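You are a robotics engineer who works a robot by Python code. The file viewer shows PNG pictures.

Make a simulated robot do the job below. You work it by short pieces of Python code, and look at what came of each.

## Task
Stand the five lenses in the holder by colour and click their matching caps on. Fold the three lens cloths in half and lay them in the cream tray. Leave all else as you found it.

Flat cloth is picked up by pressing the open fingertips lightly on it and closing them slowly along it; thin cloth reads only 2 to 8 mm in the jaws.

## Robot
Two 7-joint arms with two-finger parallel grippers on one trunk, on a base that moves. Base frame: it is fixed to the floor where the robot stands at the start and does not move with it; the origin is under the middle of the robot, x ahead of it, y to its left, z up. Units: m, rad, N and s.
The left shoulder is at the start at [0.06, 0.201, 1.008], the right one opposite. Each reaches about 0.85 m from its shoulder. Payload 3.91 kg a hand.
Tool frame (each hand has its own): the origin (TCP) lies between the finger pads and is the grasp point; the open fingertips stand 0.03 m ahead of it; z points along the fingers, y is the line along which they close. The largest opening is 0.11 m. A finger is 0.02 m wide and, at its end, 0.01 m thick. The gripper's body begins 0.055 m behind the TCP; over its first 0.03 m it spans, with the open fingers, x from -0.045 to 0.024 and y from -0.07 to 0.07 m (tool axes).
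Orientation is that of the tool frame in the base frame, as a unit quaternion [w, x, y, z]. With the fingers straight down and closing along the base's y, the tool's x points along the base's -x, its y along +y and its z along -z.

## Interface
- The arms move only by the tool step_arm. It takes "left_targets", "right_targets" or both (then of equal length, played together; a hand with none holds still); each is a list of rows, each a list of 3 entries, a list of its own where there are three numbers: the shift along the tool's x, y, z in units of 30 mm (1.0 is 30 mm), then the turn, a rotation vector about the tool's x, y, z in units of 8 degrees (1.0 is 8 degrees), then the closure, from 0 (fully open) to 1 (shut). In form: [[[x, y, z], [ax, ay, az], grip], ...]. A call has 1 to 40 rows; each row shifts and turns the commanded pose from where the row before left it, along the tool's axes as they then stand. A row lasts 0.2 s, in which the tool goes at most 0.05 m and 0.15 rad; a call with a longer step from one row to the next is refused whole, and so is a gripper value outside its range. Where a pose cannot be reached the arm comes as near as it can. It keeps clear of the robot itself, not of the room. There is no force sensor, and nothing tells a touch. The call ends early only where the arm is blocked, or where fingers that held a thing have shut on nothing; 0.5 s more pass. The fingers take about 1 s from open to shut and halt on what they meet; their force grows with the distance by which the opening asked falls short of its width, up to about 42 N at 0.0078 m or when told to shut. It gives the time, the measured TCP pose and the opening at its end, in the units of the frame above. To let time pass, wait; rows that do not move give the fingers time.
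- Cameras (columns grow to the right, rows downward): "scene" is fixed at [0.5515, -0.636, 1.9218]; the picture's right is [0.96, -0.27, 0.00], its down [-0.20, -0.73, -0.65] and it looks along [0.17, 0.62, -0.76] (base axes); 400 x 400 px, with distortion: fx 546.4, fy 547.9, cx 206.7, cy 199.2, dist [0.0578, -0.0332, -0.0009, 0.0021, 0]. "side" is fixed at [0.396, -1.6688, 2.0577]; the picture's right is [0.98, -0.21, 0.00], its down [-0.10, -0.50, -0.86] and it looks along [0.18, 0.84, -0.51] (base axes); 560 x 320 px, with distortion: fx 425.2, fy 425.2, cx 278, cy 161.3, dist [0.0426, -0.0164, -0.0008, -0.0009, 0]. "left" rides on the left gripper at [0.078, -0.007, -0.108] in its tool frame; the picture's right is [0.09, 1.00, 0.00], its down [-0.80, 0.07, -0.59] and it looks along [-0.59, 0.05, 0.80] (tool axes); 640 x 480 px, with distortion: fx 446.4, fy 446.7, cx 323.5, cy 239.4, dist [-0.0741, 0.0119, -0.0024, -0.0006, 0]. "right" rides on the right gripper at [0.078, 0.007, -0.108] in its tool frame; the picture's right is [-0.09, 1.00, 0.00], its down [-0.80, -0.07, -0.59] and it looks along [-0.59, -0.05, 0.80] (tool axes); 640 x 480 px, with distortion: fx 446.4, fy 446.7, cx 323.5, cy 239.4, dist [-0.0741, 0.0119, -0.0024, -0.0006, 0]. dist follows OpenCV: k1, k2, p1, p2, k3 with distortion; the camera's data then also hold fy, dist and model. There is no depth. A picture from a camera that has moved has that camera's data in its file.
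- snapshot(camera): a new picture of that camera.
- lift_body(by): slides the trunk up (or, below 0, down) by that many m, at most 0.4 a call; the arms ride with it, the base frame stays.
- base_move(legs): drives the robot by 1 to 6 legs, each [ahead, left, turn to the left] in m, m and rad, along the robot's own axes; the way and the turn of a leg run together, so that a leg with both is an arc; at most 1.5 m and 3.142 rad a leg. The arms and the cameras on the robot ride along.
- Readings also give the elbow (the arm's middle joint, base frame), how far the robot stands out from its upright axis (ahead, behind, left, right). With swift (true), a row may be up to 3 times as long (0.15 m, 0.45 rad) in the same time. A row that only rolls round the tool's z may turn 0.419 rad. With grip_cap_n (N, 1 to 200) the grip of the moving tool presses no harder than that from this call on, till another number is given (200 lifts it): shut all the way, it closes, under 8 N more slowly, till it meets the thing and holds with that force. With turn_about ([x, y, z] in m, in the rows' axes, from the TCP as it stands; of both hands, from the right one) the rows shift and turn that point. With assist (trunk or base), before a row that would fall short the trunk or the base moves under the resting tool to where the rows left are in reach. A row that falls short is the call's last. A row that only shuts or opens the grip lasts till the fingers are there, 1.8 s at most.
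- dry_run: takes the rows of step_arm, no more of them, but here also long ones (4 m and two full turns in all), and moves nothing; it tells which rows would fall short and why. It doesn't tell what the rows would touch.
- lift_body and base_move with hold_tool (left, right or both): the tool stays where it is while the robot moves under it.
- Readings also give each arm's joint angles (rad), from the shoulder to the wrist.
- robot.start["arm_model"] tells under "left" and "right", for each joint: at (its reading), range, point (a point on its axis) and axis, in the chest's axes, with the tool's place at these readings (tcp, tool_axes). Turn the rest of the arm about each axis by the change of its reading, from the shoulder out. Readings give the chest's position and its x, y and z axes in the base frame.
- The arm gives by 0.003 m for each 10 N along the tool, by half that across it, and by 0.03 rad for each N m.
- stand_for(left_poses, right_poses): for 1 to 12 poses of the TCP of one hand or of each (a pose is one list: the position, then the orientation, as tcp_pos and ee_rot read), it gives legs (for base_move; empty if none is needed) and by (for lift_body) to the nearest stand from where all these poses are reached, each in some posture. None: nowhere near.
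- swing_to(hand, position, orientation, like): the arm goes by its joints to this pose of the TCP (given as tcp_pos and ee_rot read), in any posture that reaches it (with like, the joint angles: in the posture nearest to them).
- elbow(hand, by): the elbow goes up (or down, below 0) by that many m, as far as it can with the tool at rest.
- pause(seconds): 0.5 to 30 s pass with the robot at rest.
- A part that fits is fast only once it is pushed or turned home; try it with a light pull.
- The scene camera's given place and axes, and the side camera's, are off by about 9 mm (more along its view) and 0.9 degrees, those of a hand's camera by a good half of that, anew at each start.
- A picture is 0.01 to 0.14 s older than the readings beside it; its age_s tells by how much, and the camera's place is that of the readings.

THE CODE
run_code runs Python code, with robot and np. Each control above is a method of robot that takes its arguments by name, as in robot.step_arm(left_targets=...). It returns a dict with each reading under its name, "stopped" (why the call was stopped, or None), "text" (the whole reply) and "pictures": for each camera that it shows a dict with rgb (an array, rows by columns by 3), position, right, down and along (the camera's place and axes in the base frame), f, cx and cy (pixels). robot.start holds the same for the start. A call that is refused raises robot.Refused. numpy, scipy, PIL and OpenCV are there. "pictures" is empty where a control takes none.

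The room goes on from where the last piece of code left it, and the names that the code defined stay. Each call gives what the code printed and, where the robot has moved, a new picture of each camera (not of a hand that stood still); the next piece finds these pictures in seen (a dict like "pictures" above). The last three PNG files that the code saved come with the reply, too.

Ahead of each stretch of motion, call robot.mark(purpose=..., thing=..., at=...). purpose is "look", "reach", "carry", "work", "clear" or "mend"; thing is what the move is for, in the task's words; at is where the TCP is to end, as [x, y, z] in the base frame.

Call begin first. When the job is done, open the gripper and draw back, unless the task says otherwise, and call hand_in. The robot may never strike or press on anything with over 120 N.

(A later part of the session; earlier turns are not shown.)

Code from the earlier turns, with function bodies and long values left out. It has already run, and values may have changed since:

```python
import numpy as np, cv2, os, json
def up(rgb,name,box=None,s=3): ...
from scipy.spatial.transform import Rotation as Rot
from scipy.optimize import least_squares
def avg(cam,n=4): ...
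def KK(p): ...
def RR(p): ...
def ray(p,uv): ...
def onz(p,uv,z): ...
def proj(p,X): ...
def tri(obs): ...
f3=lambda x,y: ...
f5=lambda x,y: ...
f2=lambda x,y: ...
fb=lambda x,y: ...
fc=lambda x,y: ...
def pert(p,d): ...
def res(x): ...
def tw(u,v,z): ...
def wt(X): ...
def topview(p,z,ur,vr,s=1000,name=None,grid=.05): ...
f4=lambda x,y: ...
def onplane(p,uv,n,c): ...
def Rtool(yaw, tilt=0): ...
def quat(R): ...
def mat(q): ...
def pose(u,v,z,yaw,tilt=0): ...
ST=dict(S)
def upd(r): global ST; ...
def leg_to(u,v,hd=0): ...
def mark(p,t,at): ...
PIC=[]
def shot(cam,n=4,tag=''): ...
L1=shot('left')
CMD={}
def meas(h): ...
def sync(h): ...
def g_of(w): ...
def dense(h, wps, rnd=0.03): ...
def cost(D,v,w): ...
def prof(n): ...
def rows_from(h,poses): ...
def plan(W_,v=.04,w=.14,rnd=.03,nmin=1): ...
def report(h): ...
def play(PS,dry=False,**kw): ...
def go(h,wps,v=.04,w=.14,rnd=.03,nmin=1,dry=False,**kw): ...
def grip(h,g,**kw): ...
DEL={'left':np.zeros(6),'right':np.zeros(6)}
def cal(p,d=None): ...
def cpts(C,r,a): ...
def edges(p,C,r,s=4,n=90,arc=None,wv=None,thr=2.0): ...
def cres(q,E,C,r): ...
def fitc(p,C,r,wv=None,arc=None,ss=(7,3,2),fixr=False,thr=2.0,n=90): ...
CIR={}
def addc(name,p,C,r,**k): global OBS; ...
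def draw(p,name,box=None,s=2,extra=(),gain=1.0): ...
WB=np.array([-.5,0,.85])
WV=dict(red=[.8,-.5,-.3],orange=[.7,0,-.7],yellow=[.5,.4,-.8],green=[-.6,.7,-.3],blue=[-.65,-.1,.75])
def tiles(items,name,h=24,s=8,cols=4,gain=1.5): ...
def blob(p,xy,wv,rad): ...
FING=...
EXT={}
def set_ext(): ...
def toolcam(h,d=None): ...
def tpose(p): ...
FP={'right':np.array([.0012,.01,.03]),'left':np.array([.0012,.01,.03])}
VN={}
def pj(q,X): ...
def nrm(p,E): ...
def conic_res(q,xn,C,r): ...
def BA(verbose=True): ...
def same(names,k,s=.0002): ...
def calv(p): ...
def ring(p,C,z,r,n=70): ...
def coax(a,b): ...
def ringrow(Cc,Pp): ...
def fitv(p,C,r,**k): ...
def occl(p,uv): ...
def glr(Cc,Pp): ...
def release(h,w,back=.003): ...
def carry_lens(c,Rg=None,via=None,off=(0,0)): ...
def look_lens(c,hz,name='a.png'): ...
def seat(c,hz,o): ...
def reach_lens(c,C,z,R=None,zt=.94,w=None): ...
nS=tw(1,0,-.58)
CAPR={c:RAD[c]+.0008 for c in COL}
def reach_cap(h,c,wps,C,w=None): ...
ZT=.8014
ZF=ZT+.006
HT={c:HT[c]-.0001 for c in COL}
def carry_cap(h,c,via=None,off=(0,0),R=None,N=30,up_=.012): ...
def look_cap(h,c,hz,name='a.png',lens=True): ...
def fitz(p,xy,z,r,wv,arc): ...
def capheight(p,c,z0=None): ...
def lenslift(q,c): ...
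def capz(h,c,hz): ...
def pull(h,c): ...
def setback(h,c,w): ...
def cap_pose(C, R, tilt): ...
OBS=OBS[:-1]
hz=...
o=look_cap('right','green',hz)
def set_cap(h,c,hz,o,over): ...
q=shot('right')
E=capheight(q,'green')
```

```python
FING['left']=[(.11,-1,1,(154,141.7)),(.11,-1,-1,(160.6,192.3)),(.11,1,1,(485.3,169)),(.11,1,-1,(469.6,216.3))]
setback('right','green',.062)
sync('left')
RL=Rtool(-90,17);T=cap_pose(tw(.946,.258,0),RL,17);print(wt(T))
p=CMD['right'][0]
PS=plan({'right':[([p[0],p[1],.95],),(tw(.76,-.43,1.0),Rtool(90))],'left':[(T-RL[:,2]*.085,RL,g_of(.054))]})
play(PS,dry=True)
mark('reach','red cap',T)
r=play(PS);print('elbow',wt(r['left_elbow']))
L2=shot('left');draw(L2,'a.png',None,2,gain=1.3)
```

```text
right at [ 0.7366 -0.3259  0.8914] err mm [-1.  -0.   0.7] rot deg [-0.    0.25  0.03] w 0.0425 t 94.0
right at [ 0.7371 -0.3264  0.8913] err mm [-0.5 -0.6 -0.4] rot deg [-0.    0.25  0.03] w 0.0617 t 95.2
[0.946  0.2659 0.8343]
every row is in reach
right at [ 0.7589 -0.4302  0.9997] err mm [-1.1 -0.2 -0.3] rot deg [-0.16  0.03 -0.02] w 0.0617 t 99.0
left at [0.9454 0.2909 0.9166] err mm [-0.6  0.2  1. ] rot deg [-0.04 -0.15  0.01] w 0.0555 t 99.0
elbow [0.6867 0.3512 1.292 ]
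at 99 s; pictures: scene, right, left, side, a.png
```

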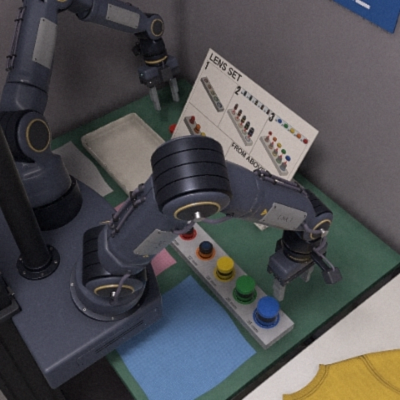

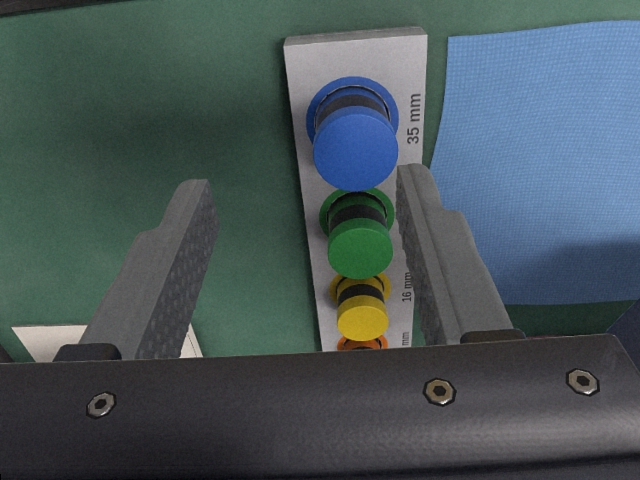

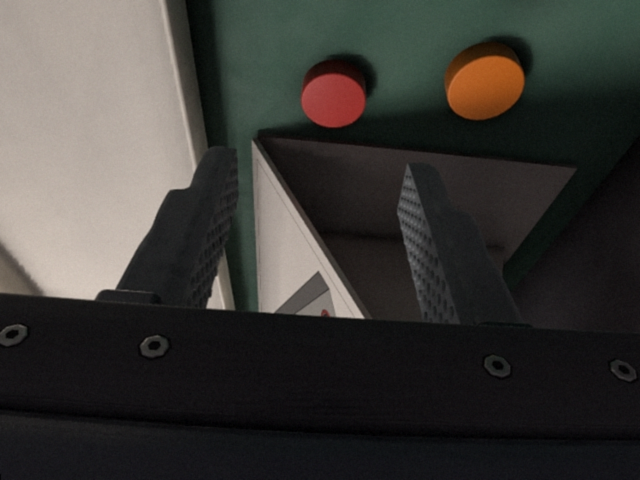

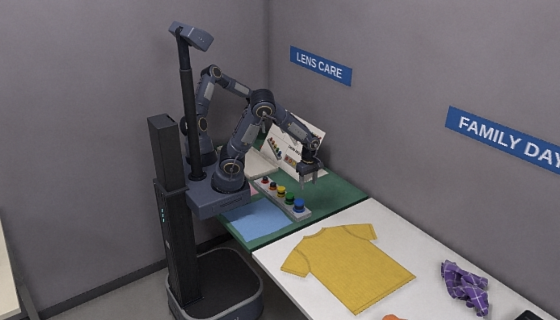

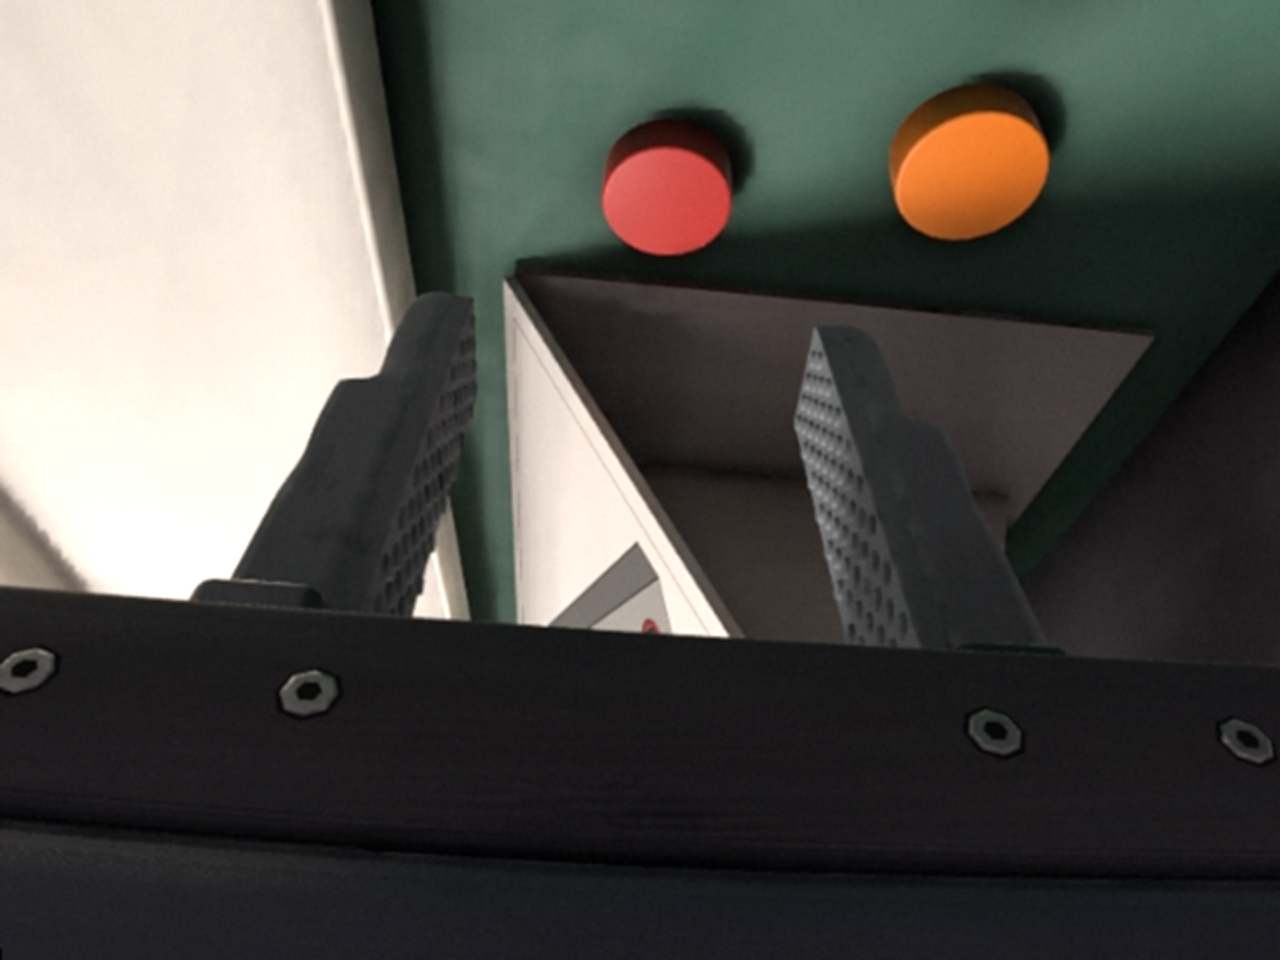

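```python
FING['left']+=[(.0555,-1,1,f2(473,298)),(.0555,1,1,f2(817,327)),(.0555,1,-1,f2(793,422))]
def addl(name,p,uv,r,z=.812,**k): return addc(name,p,onz(cal(p),uv,z),r,**k)
addl('cap_red',L1,(109.5+240,108.5),.0158,ss=(4,2,2));addl('cap_orange',L1,(115.5+240,168),.0178,ss=(4,2,2))
addl('cap_red',L2,f2(667,200),.0158,ss=(4,2,2));addl('cap_orange',L2,f2(971,175),.0178,ss=(4,2,2))
PRI={}
def BAL():
    t,E=EXT['left'];ps=[p for p in PIC if p['cam']=='left']
    EXT['left']=(np.mean([p['Rt'].T@(p['position']-p['tcp']) for p in ps],0),Rot.from_matrix([p['Rt'].T@RR(p).T for p in ps]).mean().as_matrix())
    ob=[o_ for o_ in OBS if o_[1]['cam']=='left'];cn=sorted({o_[0] for o_ in ob});vs=sorted({o_[1]['id'] for o_ in ob})
    for n in cn: PRI.setdefault(n,CIR[n].copy())
    XN=[nrm(o_[1],o_[2][::max(1,len(o_[2])//24)]) for o_ in ob];i1=6+4*len(cn)
    def f(x,det=False):
        D=x[:6];Cc=dict(zip(cn,x[6:i1].reshape(-1,4)));Vn=dict(zip(vs,x[i1:].reshape(-1,6)));F=FP['right']
        r=[np.r_[D[:3]/.005,D[3:]/.008]];lab=['prior']
        X=[[sx*F[1],sy*(w/2+F[0]),F[2]] for w,sy,sx,_ in FING['left']]
        r.append(np.ravel(pj(toolcam('left',D),X)-np.array([a[3] for a in FING['left']]))/.8);lab.append('fing')
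        Q={v:pert(cal(PIC[v],D),Vn[v]) for v in vs}
        for v in vs: r.append(np.r_[Vn[v][:3]/.0005,Vn[v][3:]/.0015]);lab.append('view %d'%v)
        for o_,xn in zip(ob,XN): r.append(conic_res(Q[o_[1]['id']],xn,Cc[o_[0]][:3],Cc[o_[0]][3])/.6);lab.append('%s %d'%(o_[0],o_[1]['id']))
        for n in cn:
            if n.startswith('cap'): r.append(np.array([(Cc[n][2]-.812)/.001,(Cc[n][3]-CAPR[n[4:]])/.0002]))
            else: r.append((Cc[n]-PRI[n])/[.001,.001,.001,.0001])
            lab.append('p '+n)
        return (r,lab) if det else np.concatenate(r)
    so=least_squares(f,np.r_[DEL['left'],np.ravel([CIR[n] for n in cn]),np.ravel([VN.get(v,np.zeros(6)) for v in vs])],x_scale=1e-3,loss='soft_l1',f_scale=2)
    x=so.x;sg=np.sqrt(np.diag(np.linalg.pinv(so.jac.T@so.jac)));DEL['left']=x[:6];CIR.update(zip(cn,x[6:i1].reshape(-1,4)));VN.update(zip(vs,x[i1:].reshape(-1,6)))
    print(so.cost,x[:6],sg[:6])
    for n,s in zip(cn,sg[6:i1].reshape(-1,4)): print(n,wt(CIR[n][:3]),round(CIR[n][3],4),np.round(s*1e3,1))
    print('big:',[(l,round(float(np.sqrt(np.mean(a**2))),1)) for a,l in zip(*f(x,True)) if np.sqrt(np.mean(a**2))>1])
BAL()
print('card',wt(onz(calv(L2),f2(1152,336),.804)),wt(onz(calv(L2),f2(505,279),.805)),[wt(onplane(calv(L1),a,nS,nS@tw(.905,0,.803))) for a in[(322.5,67),(315,200),(308,310)]])
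print('table left edge',wt(onz(calv(L1),(553,0),.8014)),wt(onz(calv(L1),(476,240),.8014)))
draw(L2,'a.png',(260,20,560,180),4,gain=1.3);draw(L1,'b.png',(310,70,400,200),8,gain=1.3)
```

```text
cap_red 1 [0.9488 0.2585 0.812 ] r 0.0160 n 90 sd 0.08
cap_orange 1 [1.0208 0.2738 0.812 ] r 0.0181 n 90 sd 0.10
cap_red 33 [0.9487 0.2618 0.812 ] r 0.0158 n 90 sd 0.14
cap_orange 33 [1.0208 0.277  0.812 ] r 0.0180 n 90 sd 0.20
8.065859253150238 [ 0.002   0.0014  0.0032  0.0003 -0.0014 -0.0038] [0.0005 0.0004 0.0004 0.0026 0.0031 0.0021]
cap_orange [1.0221 0.2744 0.8119] 0.0179 [0.8 0.7 0.7 0.1]
cap_red [0.9504 0.2591 0.8119] 0.0158 [0.6 0.7 0.6 0.1]
big: []
card [1.0995 0.224  0.804 ] [0.9085 0.2245 0.805 ] [array([0.9082, 0.2262, 0.8085]), array([0.988 , 0.2264, 0.9461]), array([1.0389, 0.2258, 1.0338])]
table left edge [0.8224 0.4513 0.8014] [1.1216 0.4547 0.8014]
at 99 s; pictures: a.png, b.png
```

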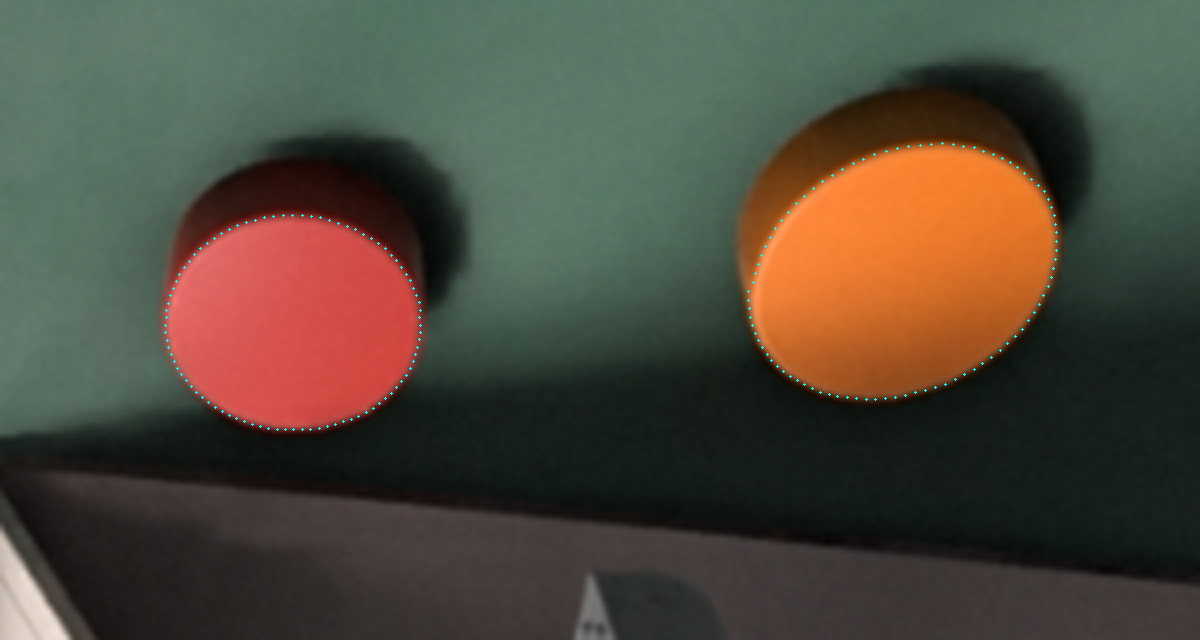

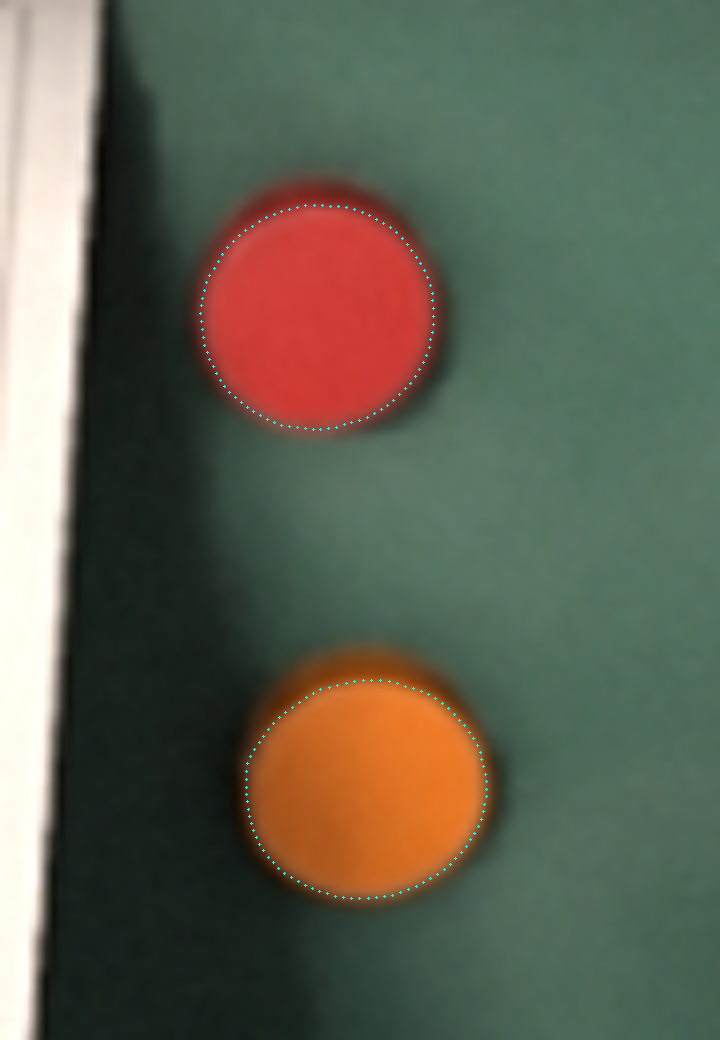

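```python
p,R=CMD['left'];CMD['left']=(p+tw(-.0004,0,.0007),R)
p,R=CMD['right'];CMD['right']=(p+tw(-.0006,-.0003,0),R)
C=CIR['cap_red'];T=cap_pose(C,RL,17)
mark('reach','red cap',T)
r=go('left',[(T-RL[:,2]*.045,),(T,)],v=.025,rnd=.015);print('elbow',wt(r['left_elbow']))
L3=shot('left');addc('cap_red',L3,C[:3],.0158,ss=(6,3,2));BAL();print(wt(tpose(L3)[0]))
draw(L3,'a.png',None,2,gain=1.3)
```

```text
left at [0.9497 0.2671 0.8347] err mm [-0.6  0.1  0.4] rot deg [-0.04 -0.15  0.01] w 0.0555 t 100.6
elbow [0.7192 0.3485 1.243 ]
cap_red 34 [0.9507 0.2592 0.8119] r 0.0157 n 90 sd 0.19
10.504473703911774 [ 0.0024  0.0012  0.0031 -0.0001 -0.0028 -0.0037] [0.0005 0.0004 0.0004 0.0023 0.0028 0.0021]
cap_orange [1.0225 0.2742 0.8116] 0.0179 [0.6 0.6 0.6 0.1]
cap_red [0.9507 0.2589 0.8117] 0.0158 [0.5 0.5 0.5 0.1]
big: []
[0.9493 0.2669 0.8348]
at 101 s; pictures: scene, left, side, a.png
```

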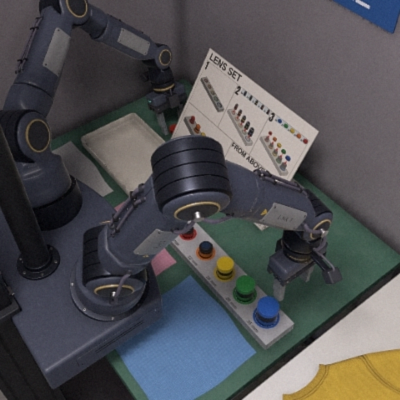

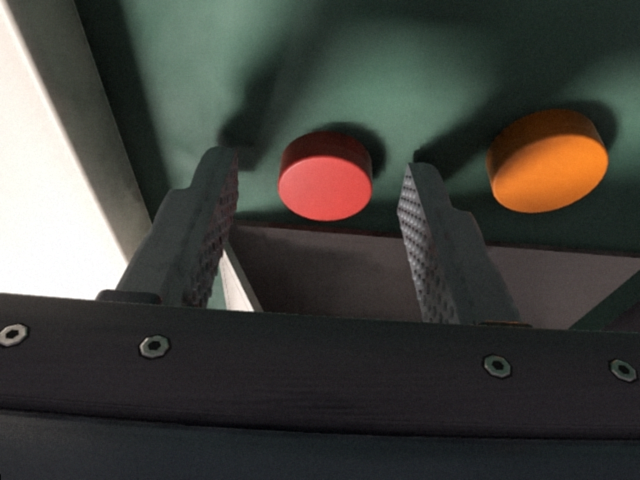

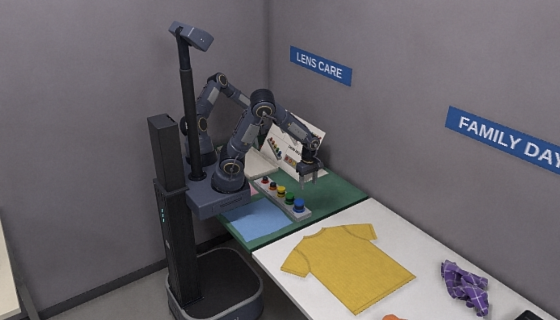

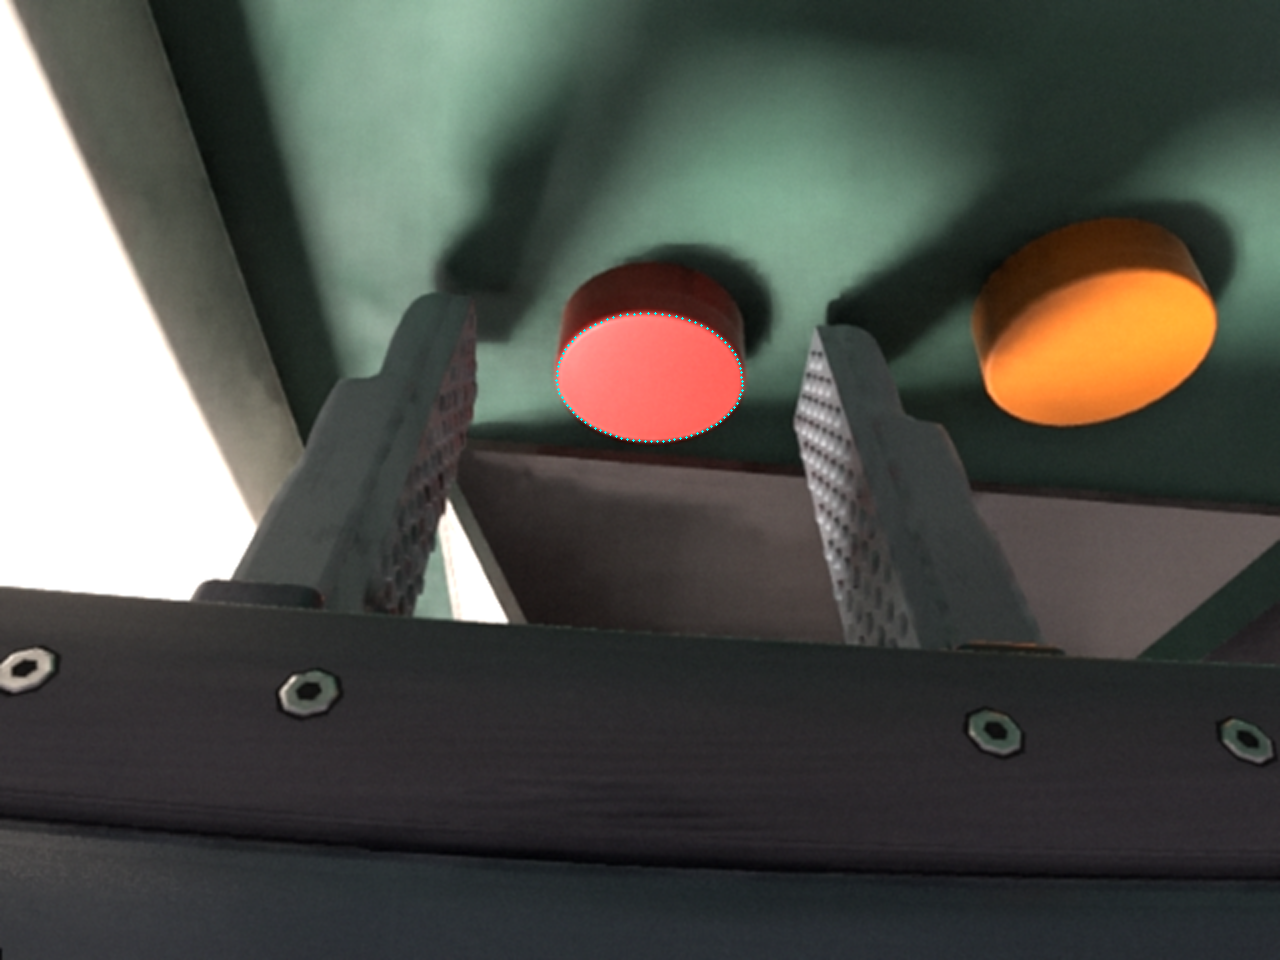

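```python
addc('cap_orange',L3,CIR['cap_orange'][:3],.0178,ss=(5,3,2))
capL=CIR['cap_red'].copy()
p,R=CMD['left'];play({'left':[(p+tw(.001,0,-.001),R,g_of(.046))]},grip_cap_n=42)
via=[(tw(.94,.285,.90),),(tw(.80,.21,.915),),(tw(.737,-.092,.925),)]
go('left',via+[(tw(.737,-.093,.90),)],dry=True)
hz=carry_cap('left','red',via=via,off=(0,.008),N=42,up_=.022)
print('elbow',wt(ST['left_elbow']))
L4=shot('left');draw(L4,'a.png',None,2,gain=1.3,extra=[ring(L4,CIR['ring_red'],.8265,.022),ring(L4,CIR['ring_orange'],.8265,.024),ring(L4,CIR['ring_red'],ZF+HT['red'],.009)])
```

```text
cap_orange 34 [1.023  0.2743 0.8116] r 0.0178 n 85 sd 0.25
left at [0.9508 0.2674 0.8336] err mm [-0.5  0.4  0.3] rot deg [-0.01  0.01 -0.02] w 0.0456 t 101.3
every row is in reach
left at [0.951  0.2673 0.8338] err mm [-0.3  0.3  0.5] rot deg [-0.06  0.13  0.13] w 0.0307 t 102.5
left at [ 0.7353 -0.0926  0.9063] err mm [-0.9  0.5 -0.1] rot deg [-0.13  0.2  -0.05] w 0.0307 t 106.7
elbow [0.6929 0.1069 1.38  ]
at 107 s; pictures: scene, left, side, a.png
```

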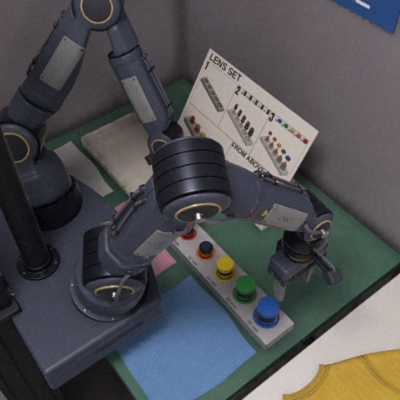

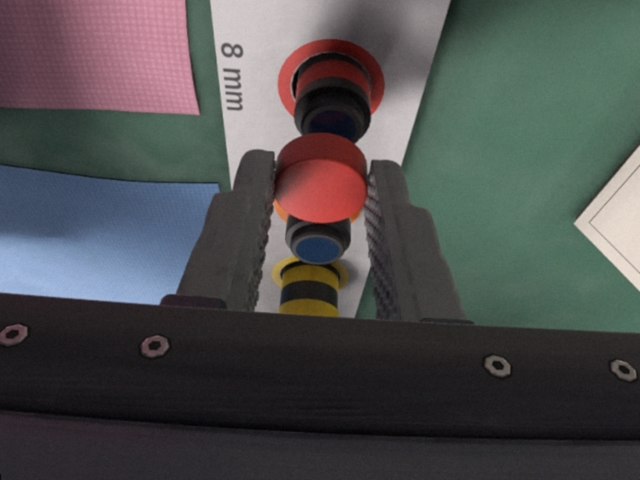

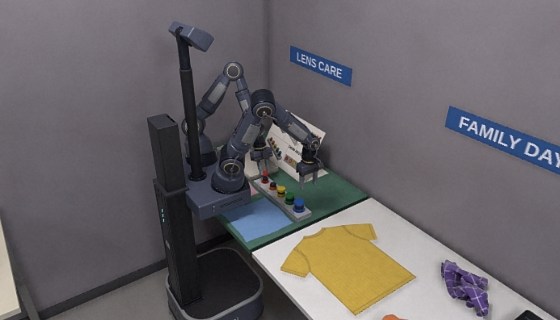

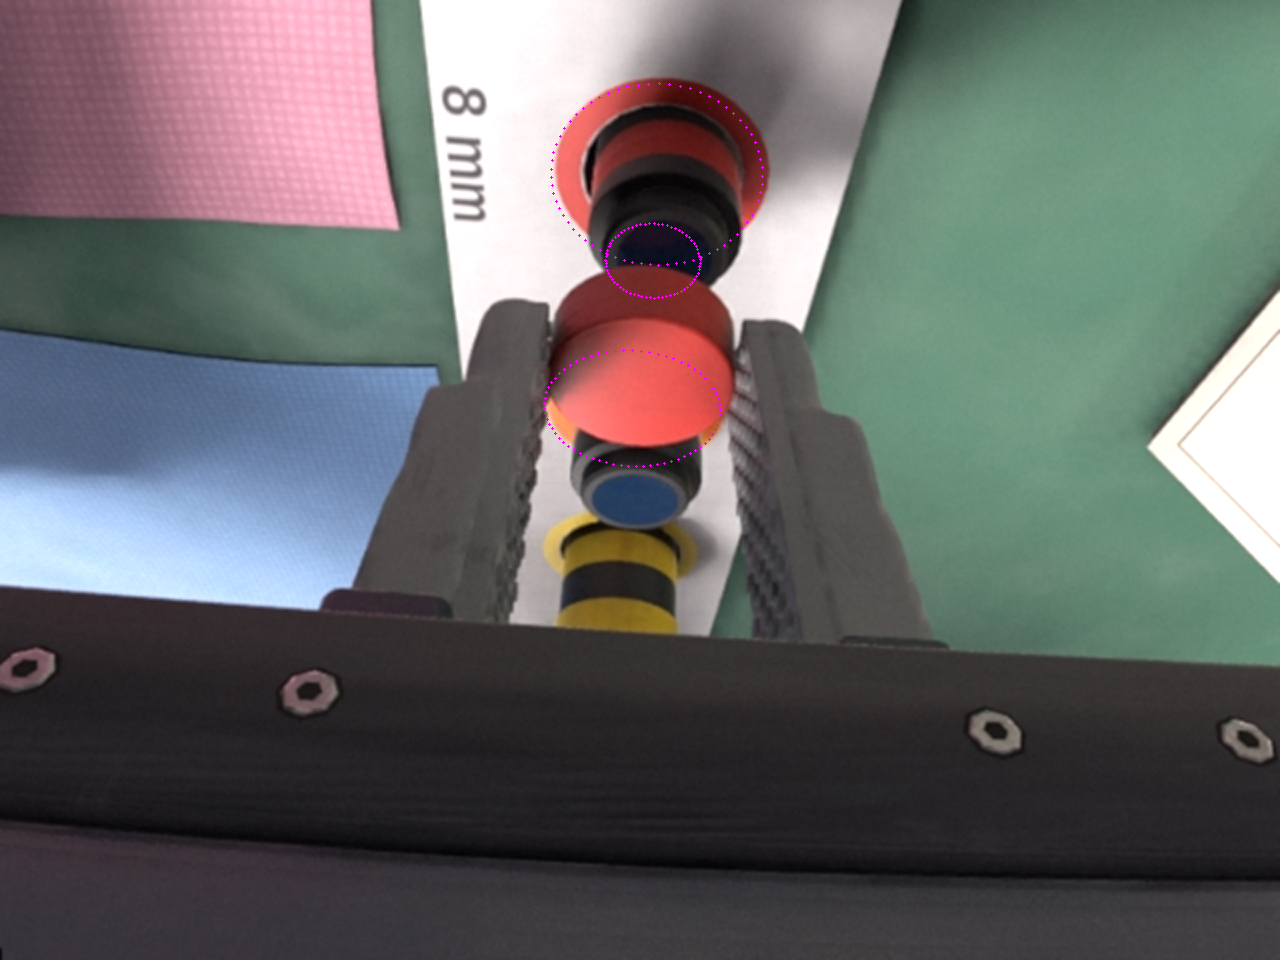

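```python
addc('ring_red',L4,CIR['ring_red'][:3],.022,wv=WV['red'],arc=(-25,205))
CIR['sgl_orange']=np.r_[CIR['ring_orange'][:2]+tw(.0006,.0004,0)[:2],ZF+HT['orange'],.011]
addc('sgl_orange',L4,CIR['sgl_orange'][:3],.011,wv=WB,thr=.7)
BAL()
o=look_cap('left','red',hz)
g=fitv(o[0],np.r_[CIR['ring_red'][:2],ZF+HT['red']],.009,wv=WB,thr=.3,fixr=True,arc=(0,180),ss=(5,3,2));print('glass',wt(g[0]),g[3],len(g[2]))
tp=fitv(o[0],o[1],.0158,ss=(3,2));print('whole top',wt(tp[0]),tp[1],tp[3])
draw(o[0],'a.png',(230,20,420,290),5,gain=1.8,extra=[g[2],tp[2]])
```

```text
ring_red 35 [ 0.7372 -0.0999  0.8265] r 0.0221 n 90 sd 0.08
sgl_orange 35 [ 0.7381 -0.1761  0.856 ] r 0.0115 n 68 sd 0.31
29.392907144662207 [ 0.0023  0.0011  0.0032 -0.0004 -0.0019 -0.003 ] [0.0005 0.0003 0.0003 0.0021 0.0027 0.002 ]
cap_orange [1.0226 0.2745 0.8119] 0.0178 [0.6 0.5 0.6 0.1]
cap_red [0.9508 0.2591 0.8117] 0.0157 [0.5 0.5 0.5 0.1]
ring_red [ 0.7368 -0.1001  0.8263] 0.0221 [0.5 0.6 0.7 0.1]
sgl_orange [ 0.7377 -0.1742  0.8571] 0.0113 [0.6 0.9 0.8 0.1]
big: [('p sgl_orange', 1.8)]
tcp [ 0.7351 -0.0929  0.9063] cap foot z 0.8739 over shoulder 0.0296
cap top [ 0.735  -0.1006  0.8845] r 0.0158 sd 0.23 n 84
cap foot [ 0.7353 -0.0993  0.8742] r 0.0160 sd 0.37 n 75
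lens band [ 0.7382 -0.0999  0.8294] r 0.0152 sd 0.11 n 90
ring [ 0.7373 -0.0999  0.8263] r 0.0221 sd 0.09 n 90
glass [ 0.7366 -0.0986  0.852 ] 0.3756617970068965 66
whole top [ 0.7351 -0.1008  0.8845] 0.015607091010586856 0.23196156015305006
at 107 s; pictures: a.png
```

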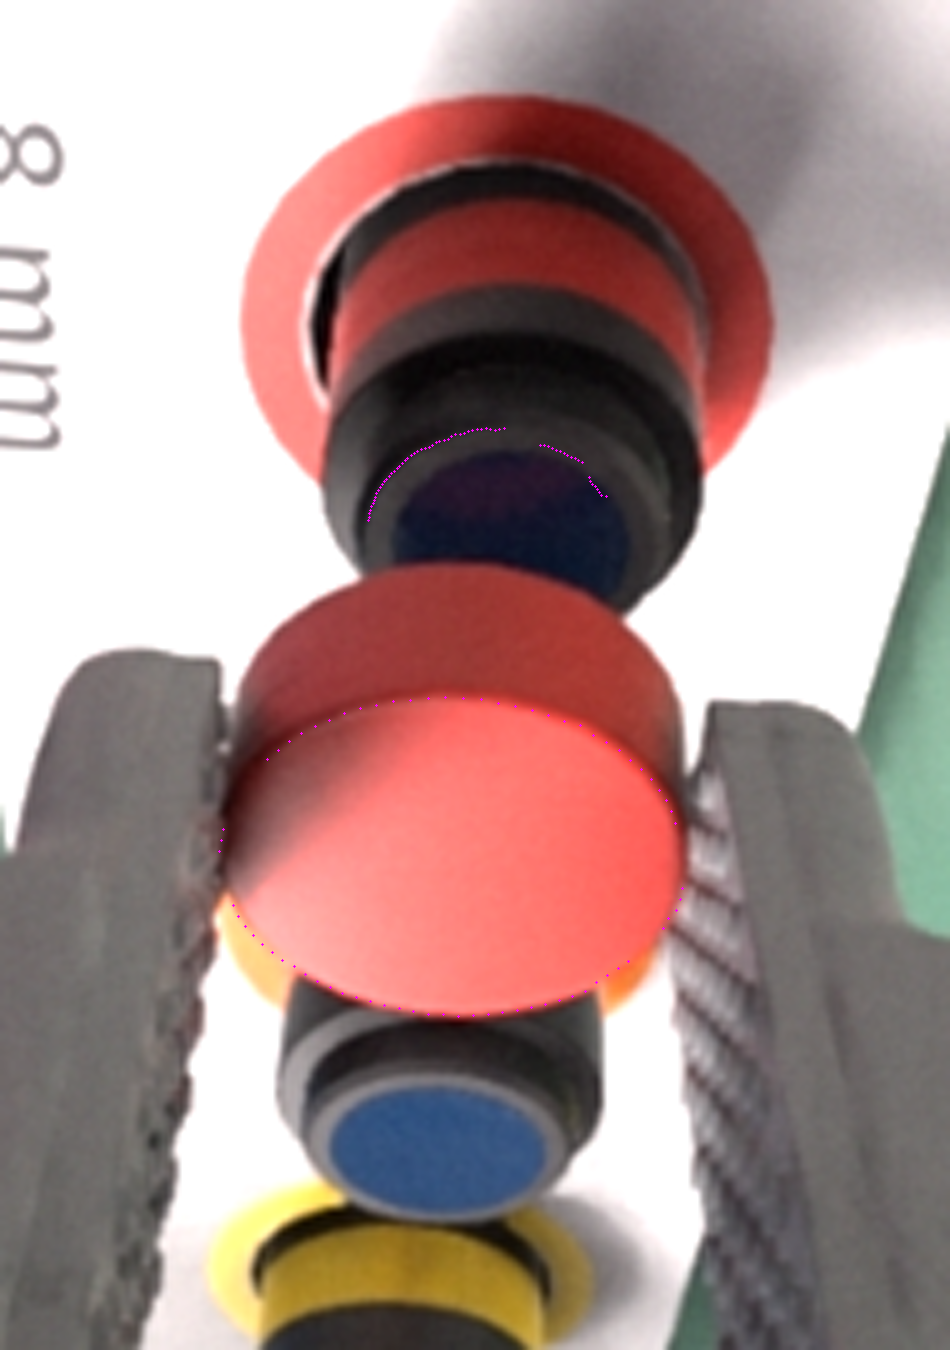

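```python
OBS=[o_ for o_ in OBS if o_[0]!='sgl_orange'];WB2=np.array([-.7,-.1,.75])
addc('sgl_orange',L4,PRI['sgl_orange'][:3],.011,wv=WB2,thr=.7);CIR['sgl_orange']=PRI['sgl_orange'].copy()
BAL()
o=look_cap('left','red',hz)
g=fitv(o[0],np.r_[o[3][:2],ZF+HT['red']],.009,wv=[0,-.8,.75],thr=.3,fixr=True,arc=(0,180),ss=(3,2,2));print('glass',wt(g[0]),g[3],len(g[2]))
C=CIR['cap_red'];t=fitv(L3,[C[0],C[1],ZT+.0106],.0158,ss=(4,2),arc=(205,335),fixr=True);b=fitv(L3,[C[0],C[1],ZT+.0003],.016,wv=WV['red'],ss=(5,3,2),arc=(35,145),fixr=True)
print('on table: top',wt(t[0]),'foot',wt(b[0]),'tcp',wt(tpose(L3)[0]))
draw(o[0],'a.png',(230,20,420,290),5,gain=1.8,extra=[g[2]])
```

```text
sgl_orange 35 [ 0.7383 -0.1747  0.856 ] r 0.0110 n 74 sd 0.14
19.764726874578827 [ 0.0024  0.0009  0.003  -0.0017 -0.0021 -0.0033] [0.0005 0.0003 0.0003 0.0021 0.0027 0.002 ]
cap_orange [1.0227 0.2745 0.8119] 0.0178 [0.6 0.5 0.6 0.1]
cap_red [0.9509 0.2592 0.8118] 0.0158 [0.5 0.5 0.5 0.1]
ring_red [ 0.7368 -0.1     0.8264] 0.0221 [0.5 0.6 0.7 0.1]
sgl_orange [ 0.7378 -0.1748  0.8561] 0.011 [0.6 0.8 0.7 0.1]
big: []
tcp [ 0.7351 -0.0929  0.9063] cap foot z 0.8739 over shoulder 0.0296
cap top [ 0.7351 -0.1006  0.8845] r 0.0158 sd 0.23 n 84
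cap foot [ 0.7353 -0.0992  0.8742] r 0.0160 sd 0.33 n 74
lens band [ 0.7383 -0.0998  0.8294] r 0.0152 sd 0.11 n 90
ring [ 0.7373 -0.0998  0.8264] r 0.0221 sd 0.09 n 90
glass [ 0.7384 -0.1001  0.852 ] 0.25953090147237423 90
on table: top [0.9509 0.2595 0.812 ] foot [0.9509 0.2607 0.8017] tcp [0.9494 0.267  0.8347]
at 107 s; pictures: a.png
```

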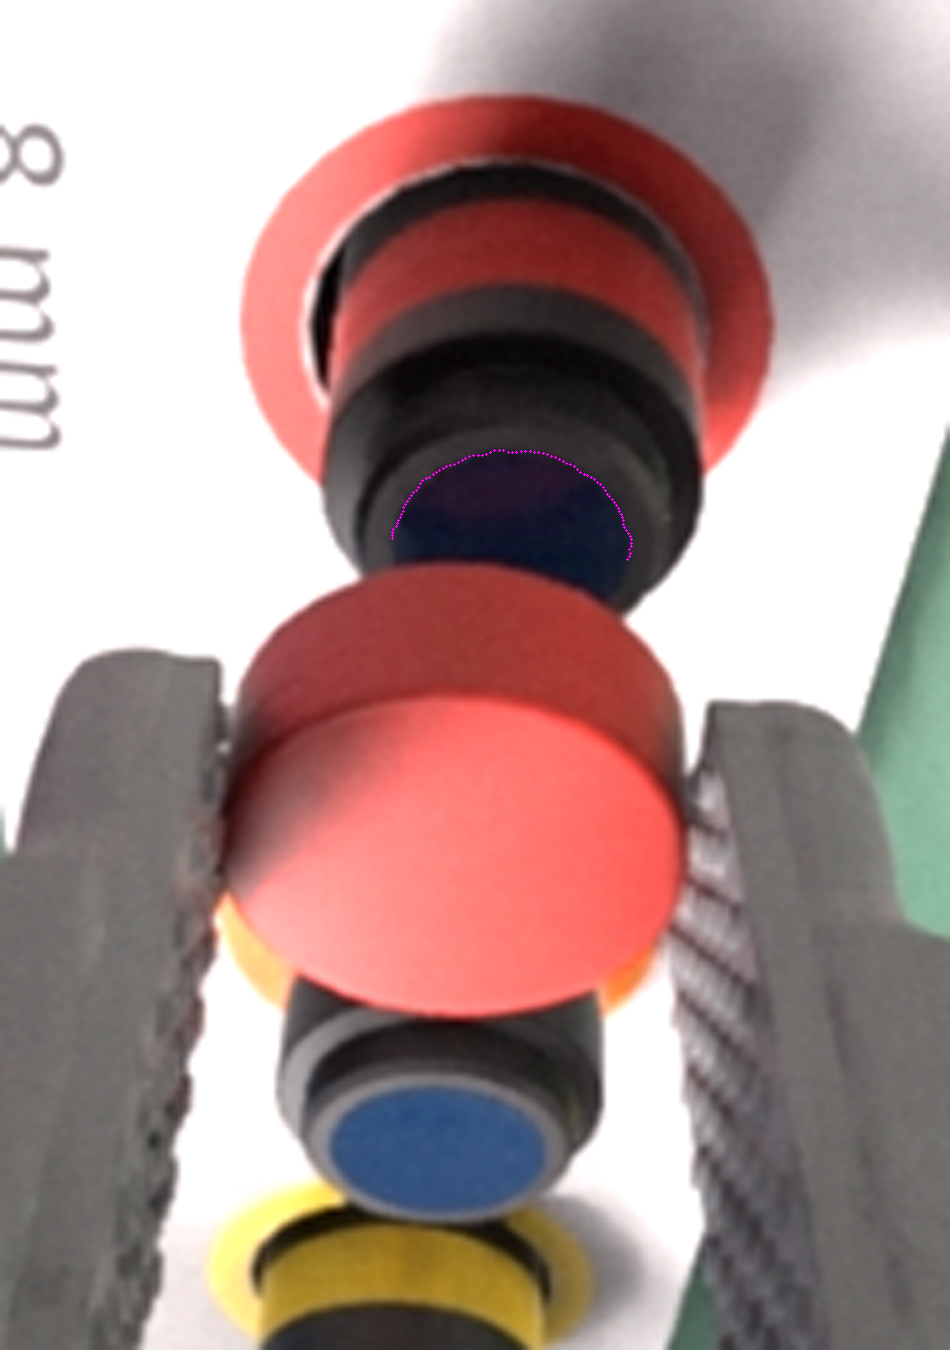

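```python
p=CMD['left'][0];mark('carry','red cap',p+tw(.0031,.0003,-.027))
go('left',[(p+tw(.0031,.0003,-.018),)],v=.012)
o=look_cap('left','red',hz)
```

```text
left at [ 0.7386 -0.0917  0.8878] err mm [-0.7  1.1 -0.6] rot deg [-0.13  0.22  0.11] w 0.0307 t 107.5
tcp [ 0.7383 -0.092   0.8879] cap foot z 0.8555 over shoulder 0.0112
cap top [ 0.7383 -0.0996  0.8661] r 0.0158 sd 0.14 n 87
cap foot [ 0.7383 -0.0982  0.8558] r 0.0160 sd 0.19 n 88
lens band [ 0.738  -0.1002  0.8294] r 0.0152 sd 0.08 n 90
ring [ 0.7371 -0.1002  0.8264] r 0.0221 sd 0.11 n 90
at 108 s; pictures: scene, left, side, a.png
```

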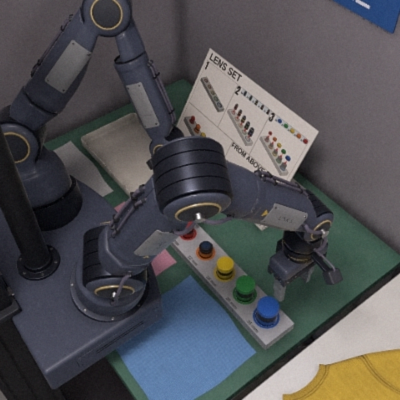

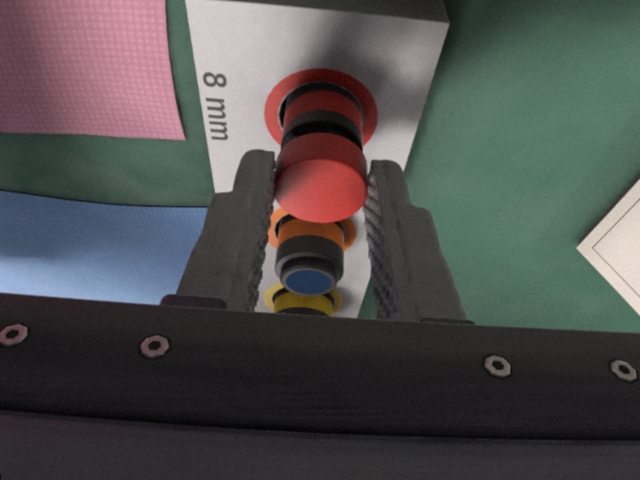

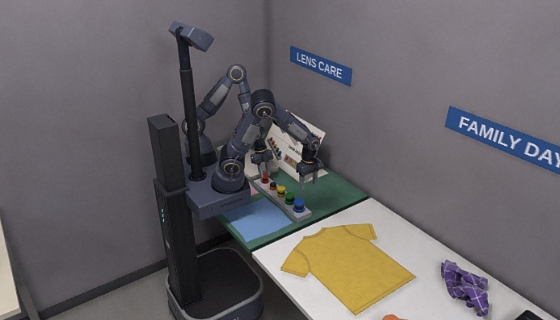

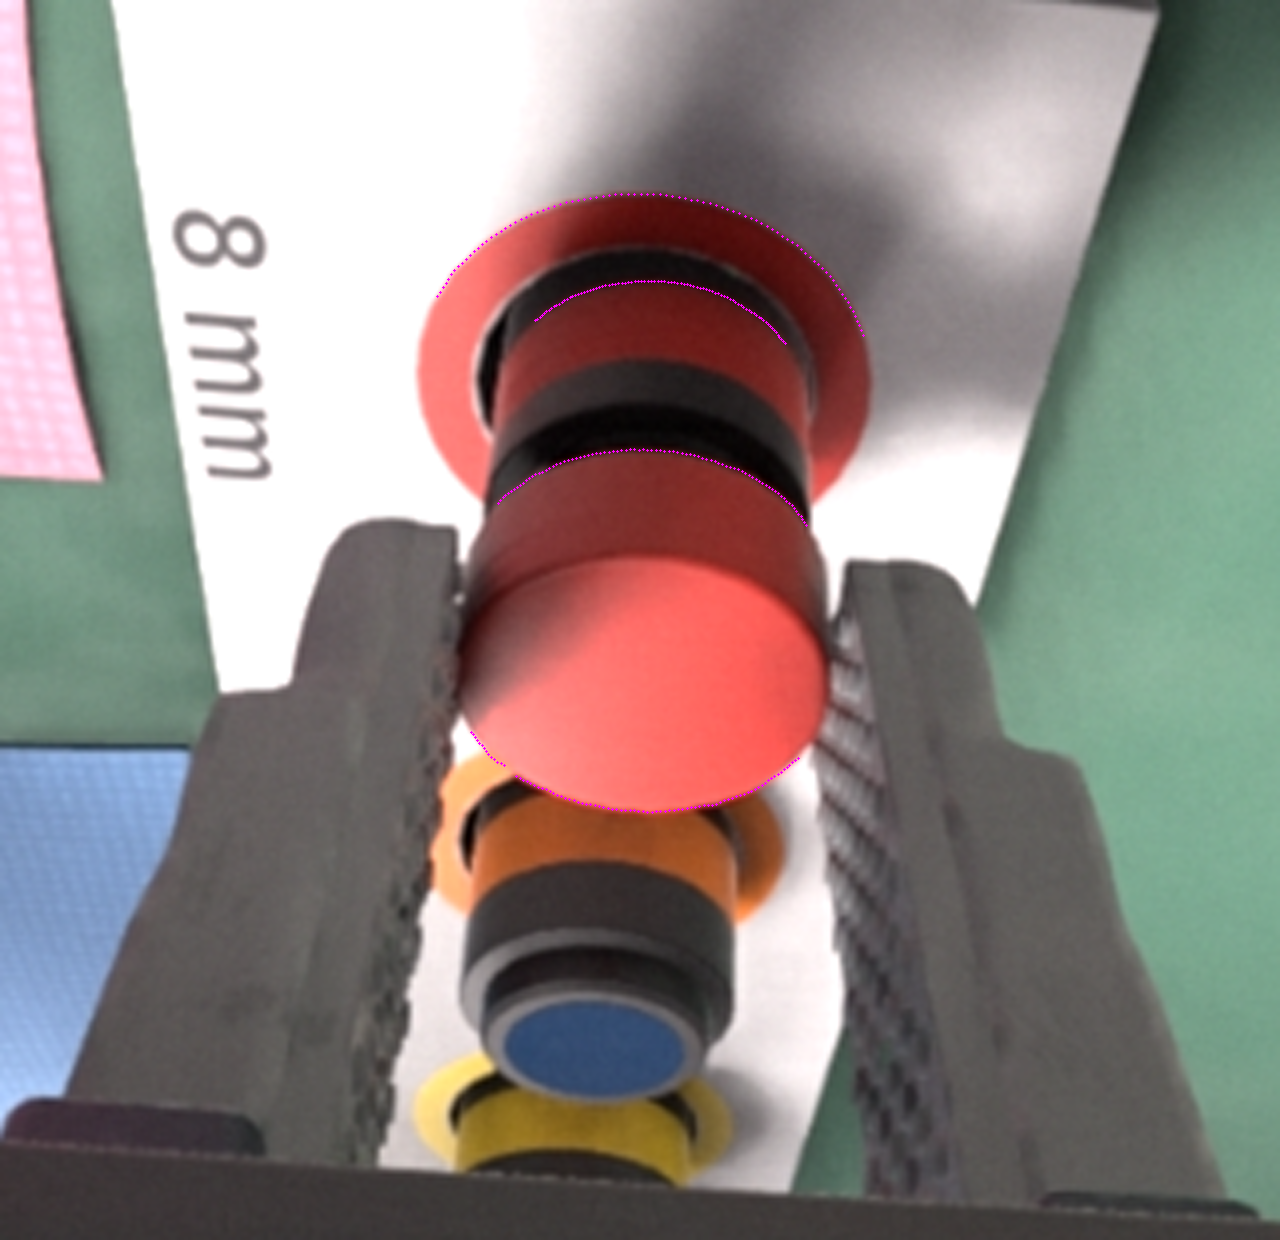

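```python
p0,t,b,l,k=o;cc=.75*t+.25*b
set_cap('left','red',hz,(p0,cc,cc,l+tw(-.0002,0,0),k),.0085)
q=shot('left');E=capheight(q,'red');draw(q,'a.png',(160,20,480,330),4,gain=1.5,extra=E)
```

```text
left at [ 0.7373 -0.0928  0.8797] err mm [-1.6  2.2  9.7] rot deg [-0.36 -0.11 -0.16] w 0.0307 t 108.6
  cap foot over shoulder mm 1.7, force about 32 N
39 lens-ring mm [-0.02 -0.7 ] top over shoulder 12.5, foot 0.6
at 109 s; pictures: scene, left, side, a.png
```

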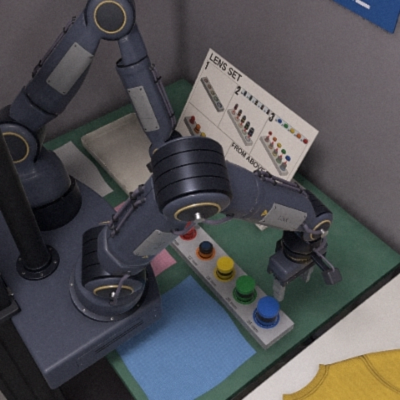

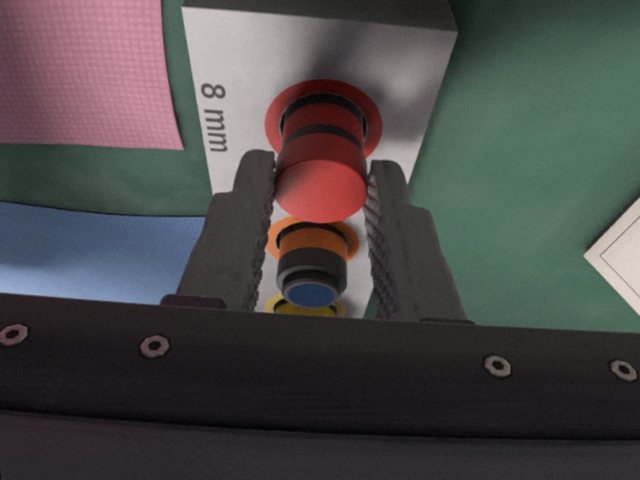

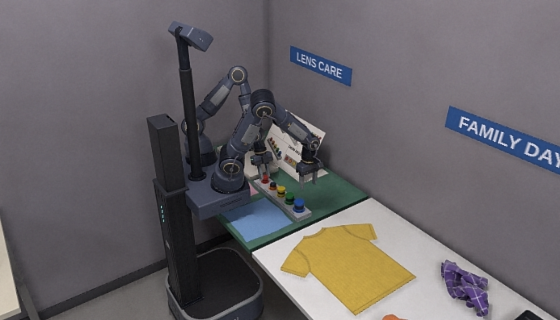

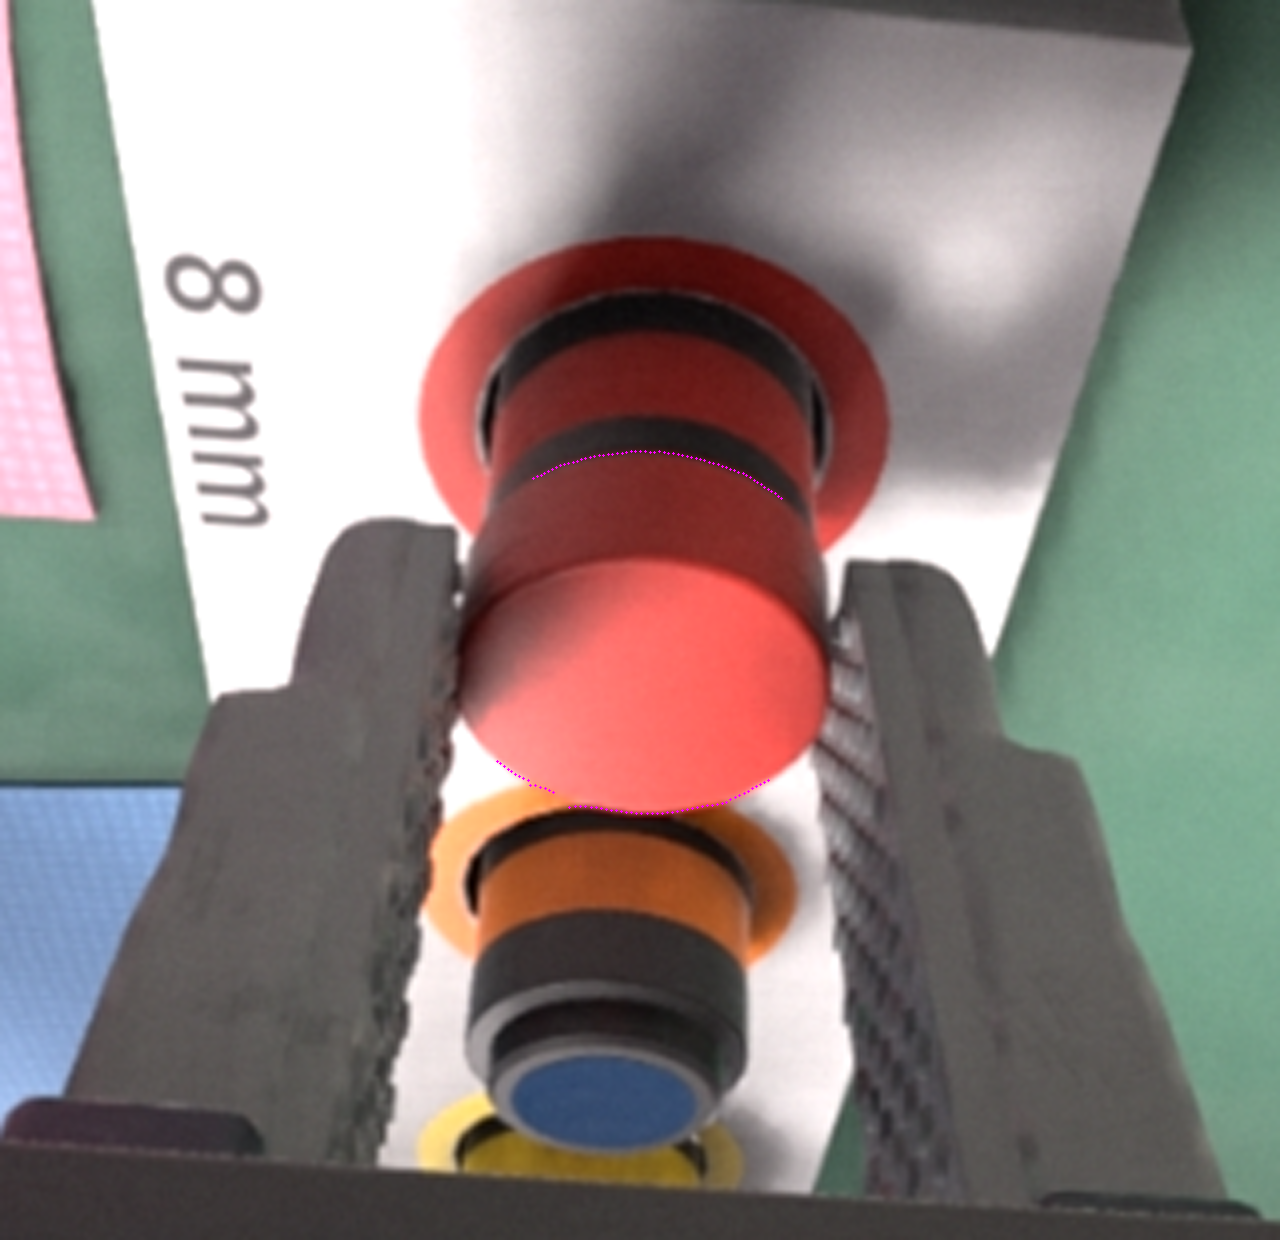

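```python
p=CMD['left'][0]
go('left',[(p+tw(0,-.0003,-.0022),)],v=.003);capz('left','red',hz)
q=shot('left');capheight(q,'red')
def pull(h,c):
    p=CMD[h][0];m0=meas(h)[0];mark('work',c+' cap',m0+[0,0,.004]);R=CMD[h][1]
    lat=R[:,2]*np.array([1,1,0])*abs(R[2,2])/2*(m0[2]-p[2])
    go(h,[(np.array([p[0],p[1],m0[2]])-lat,),(np.array([p[0],p[1],m0[2]+.004])-lat,)],v=.008,rnd=.001);q=shot(h);E=lenslift(q,c);draw(q,'a.png',(160,20,480,330),4,gain=1.5,extra=[E]);return m0
m0=pull('left','red')
```

```text
left at [ 0.7372 -0.0934  0.8773] err mm [-1.6  1.9  9.5] rot deg [-0.33 -0.36 -0.12] w 0.031 t 109.2
  cap foot over shoulder mm -0.7, force about 32 N
40 lens-ring mm [ 0.06 -0.74] top over shoulder 12.6, foot 0.6
left at [ 0.7377 -0.0937  0.8809] err mm [-1.2  0.3 -0.4] rot deg [ 0.07 -0.1  -0.1 ] w 0.0307 t 110.1
lens lifted by mm 4.5
at 110 s; pictures: scene, side, a.png
```

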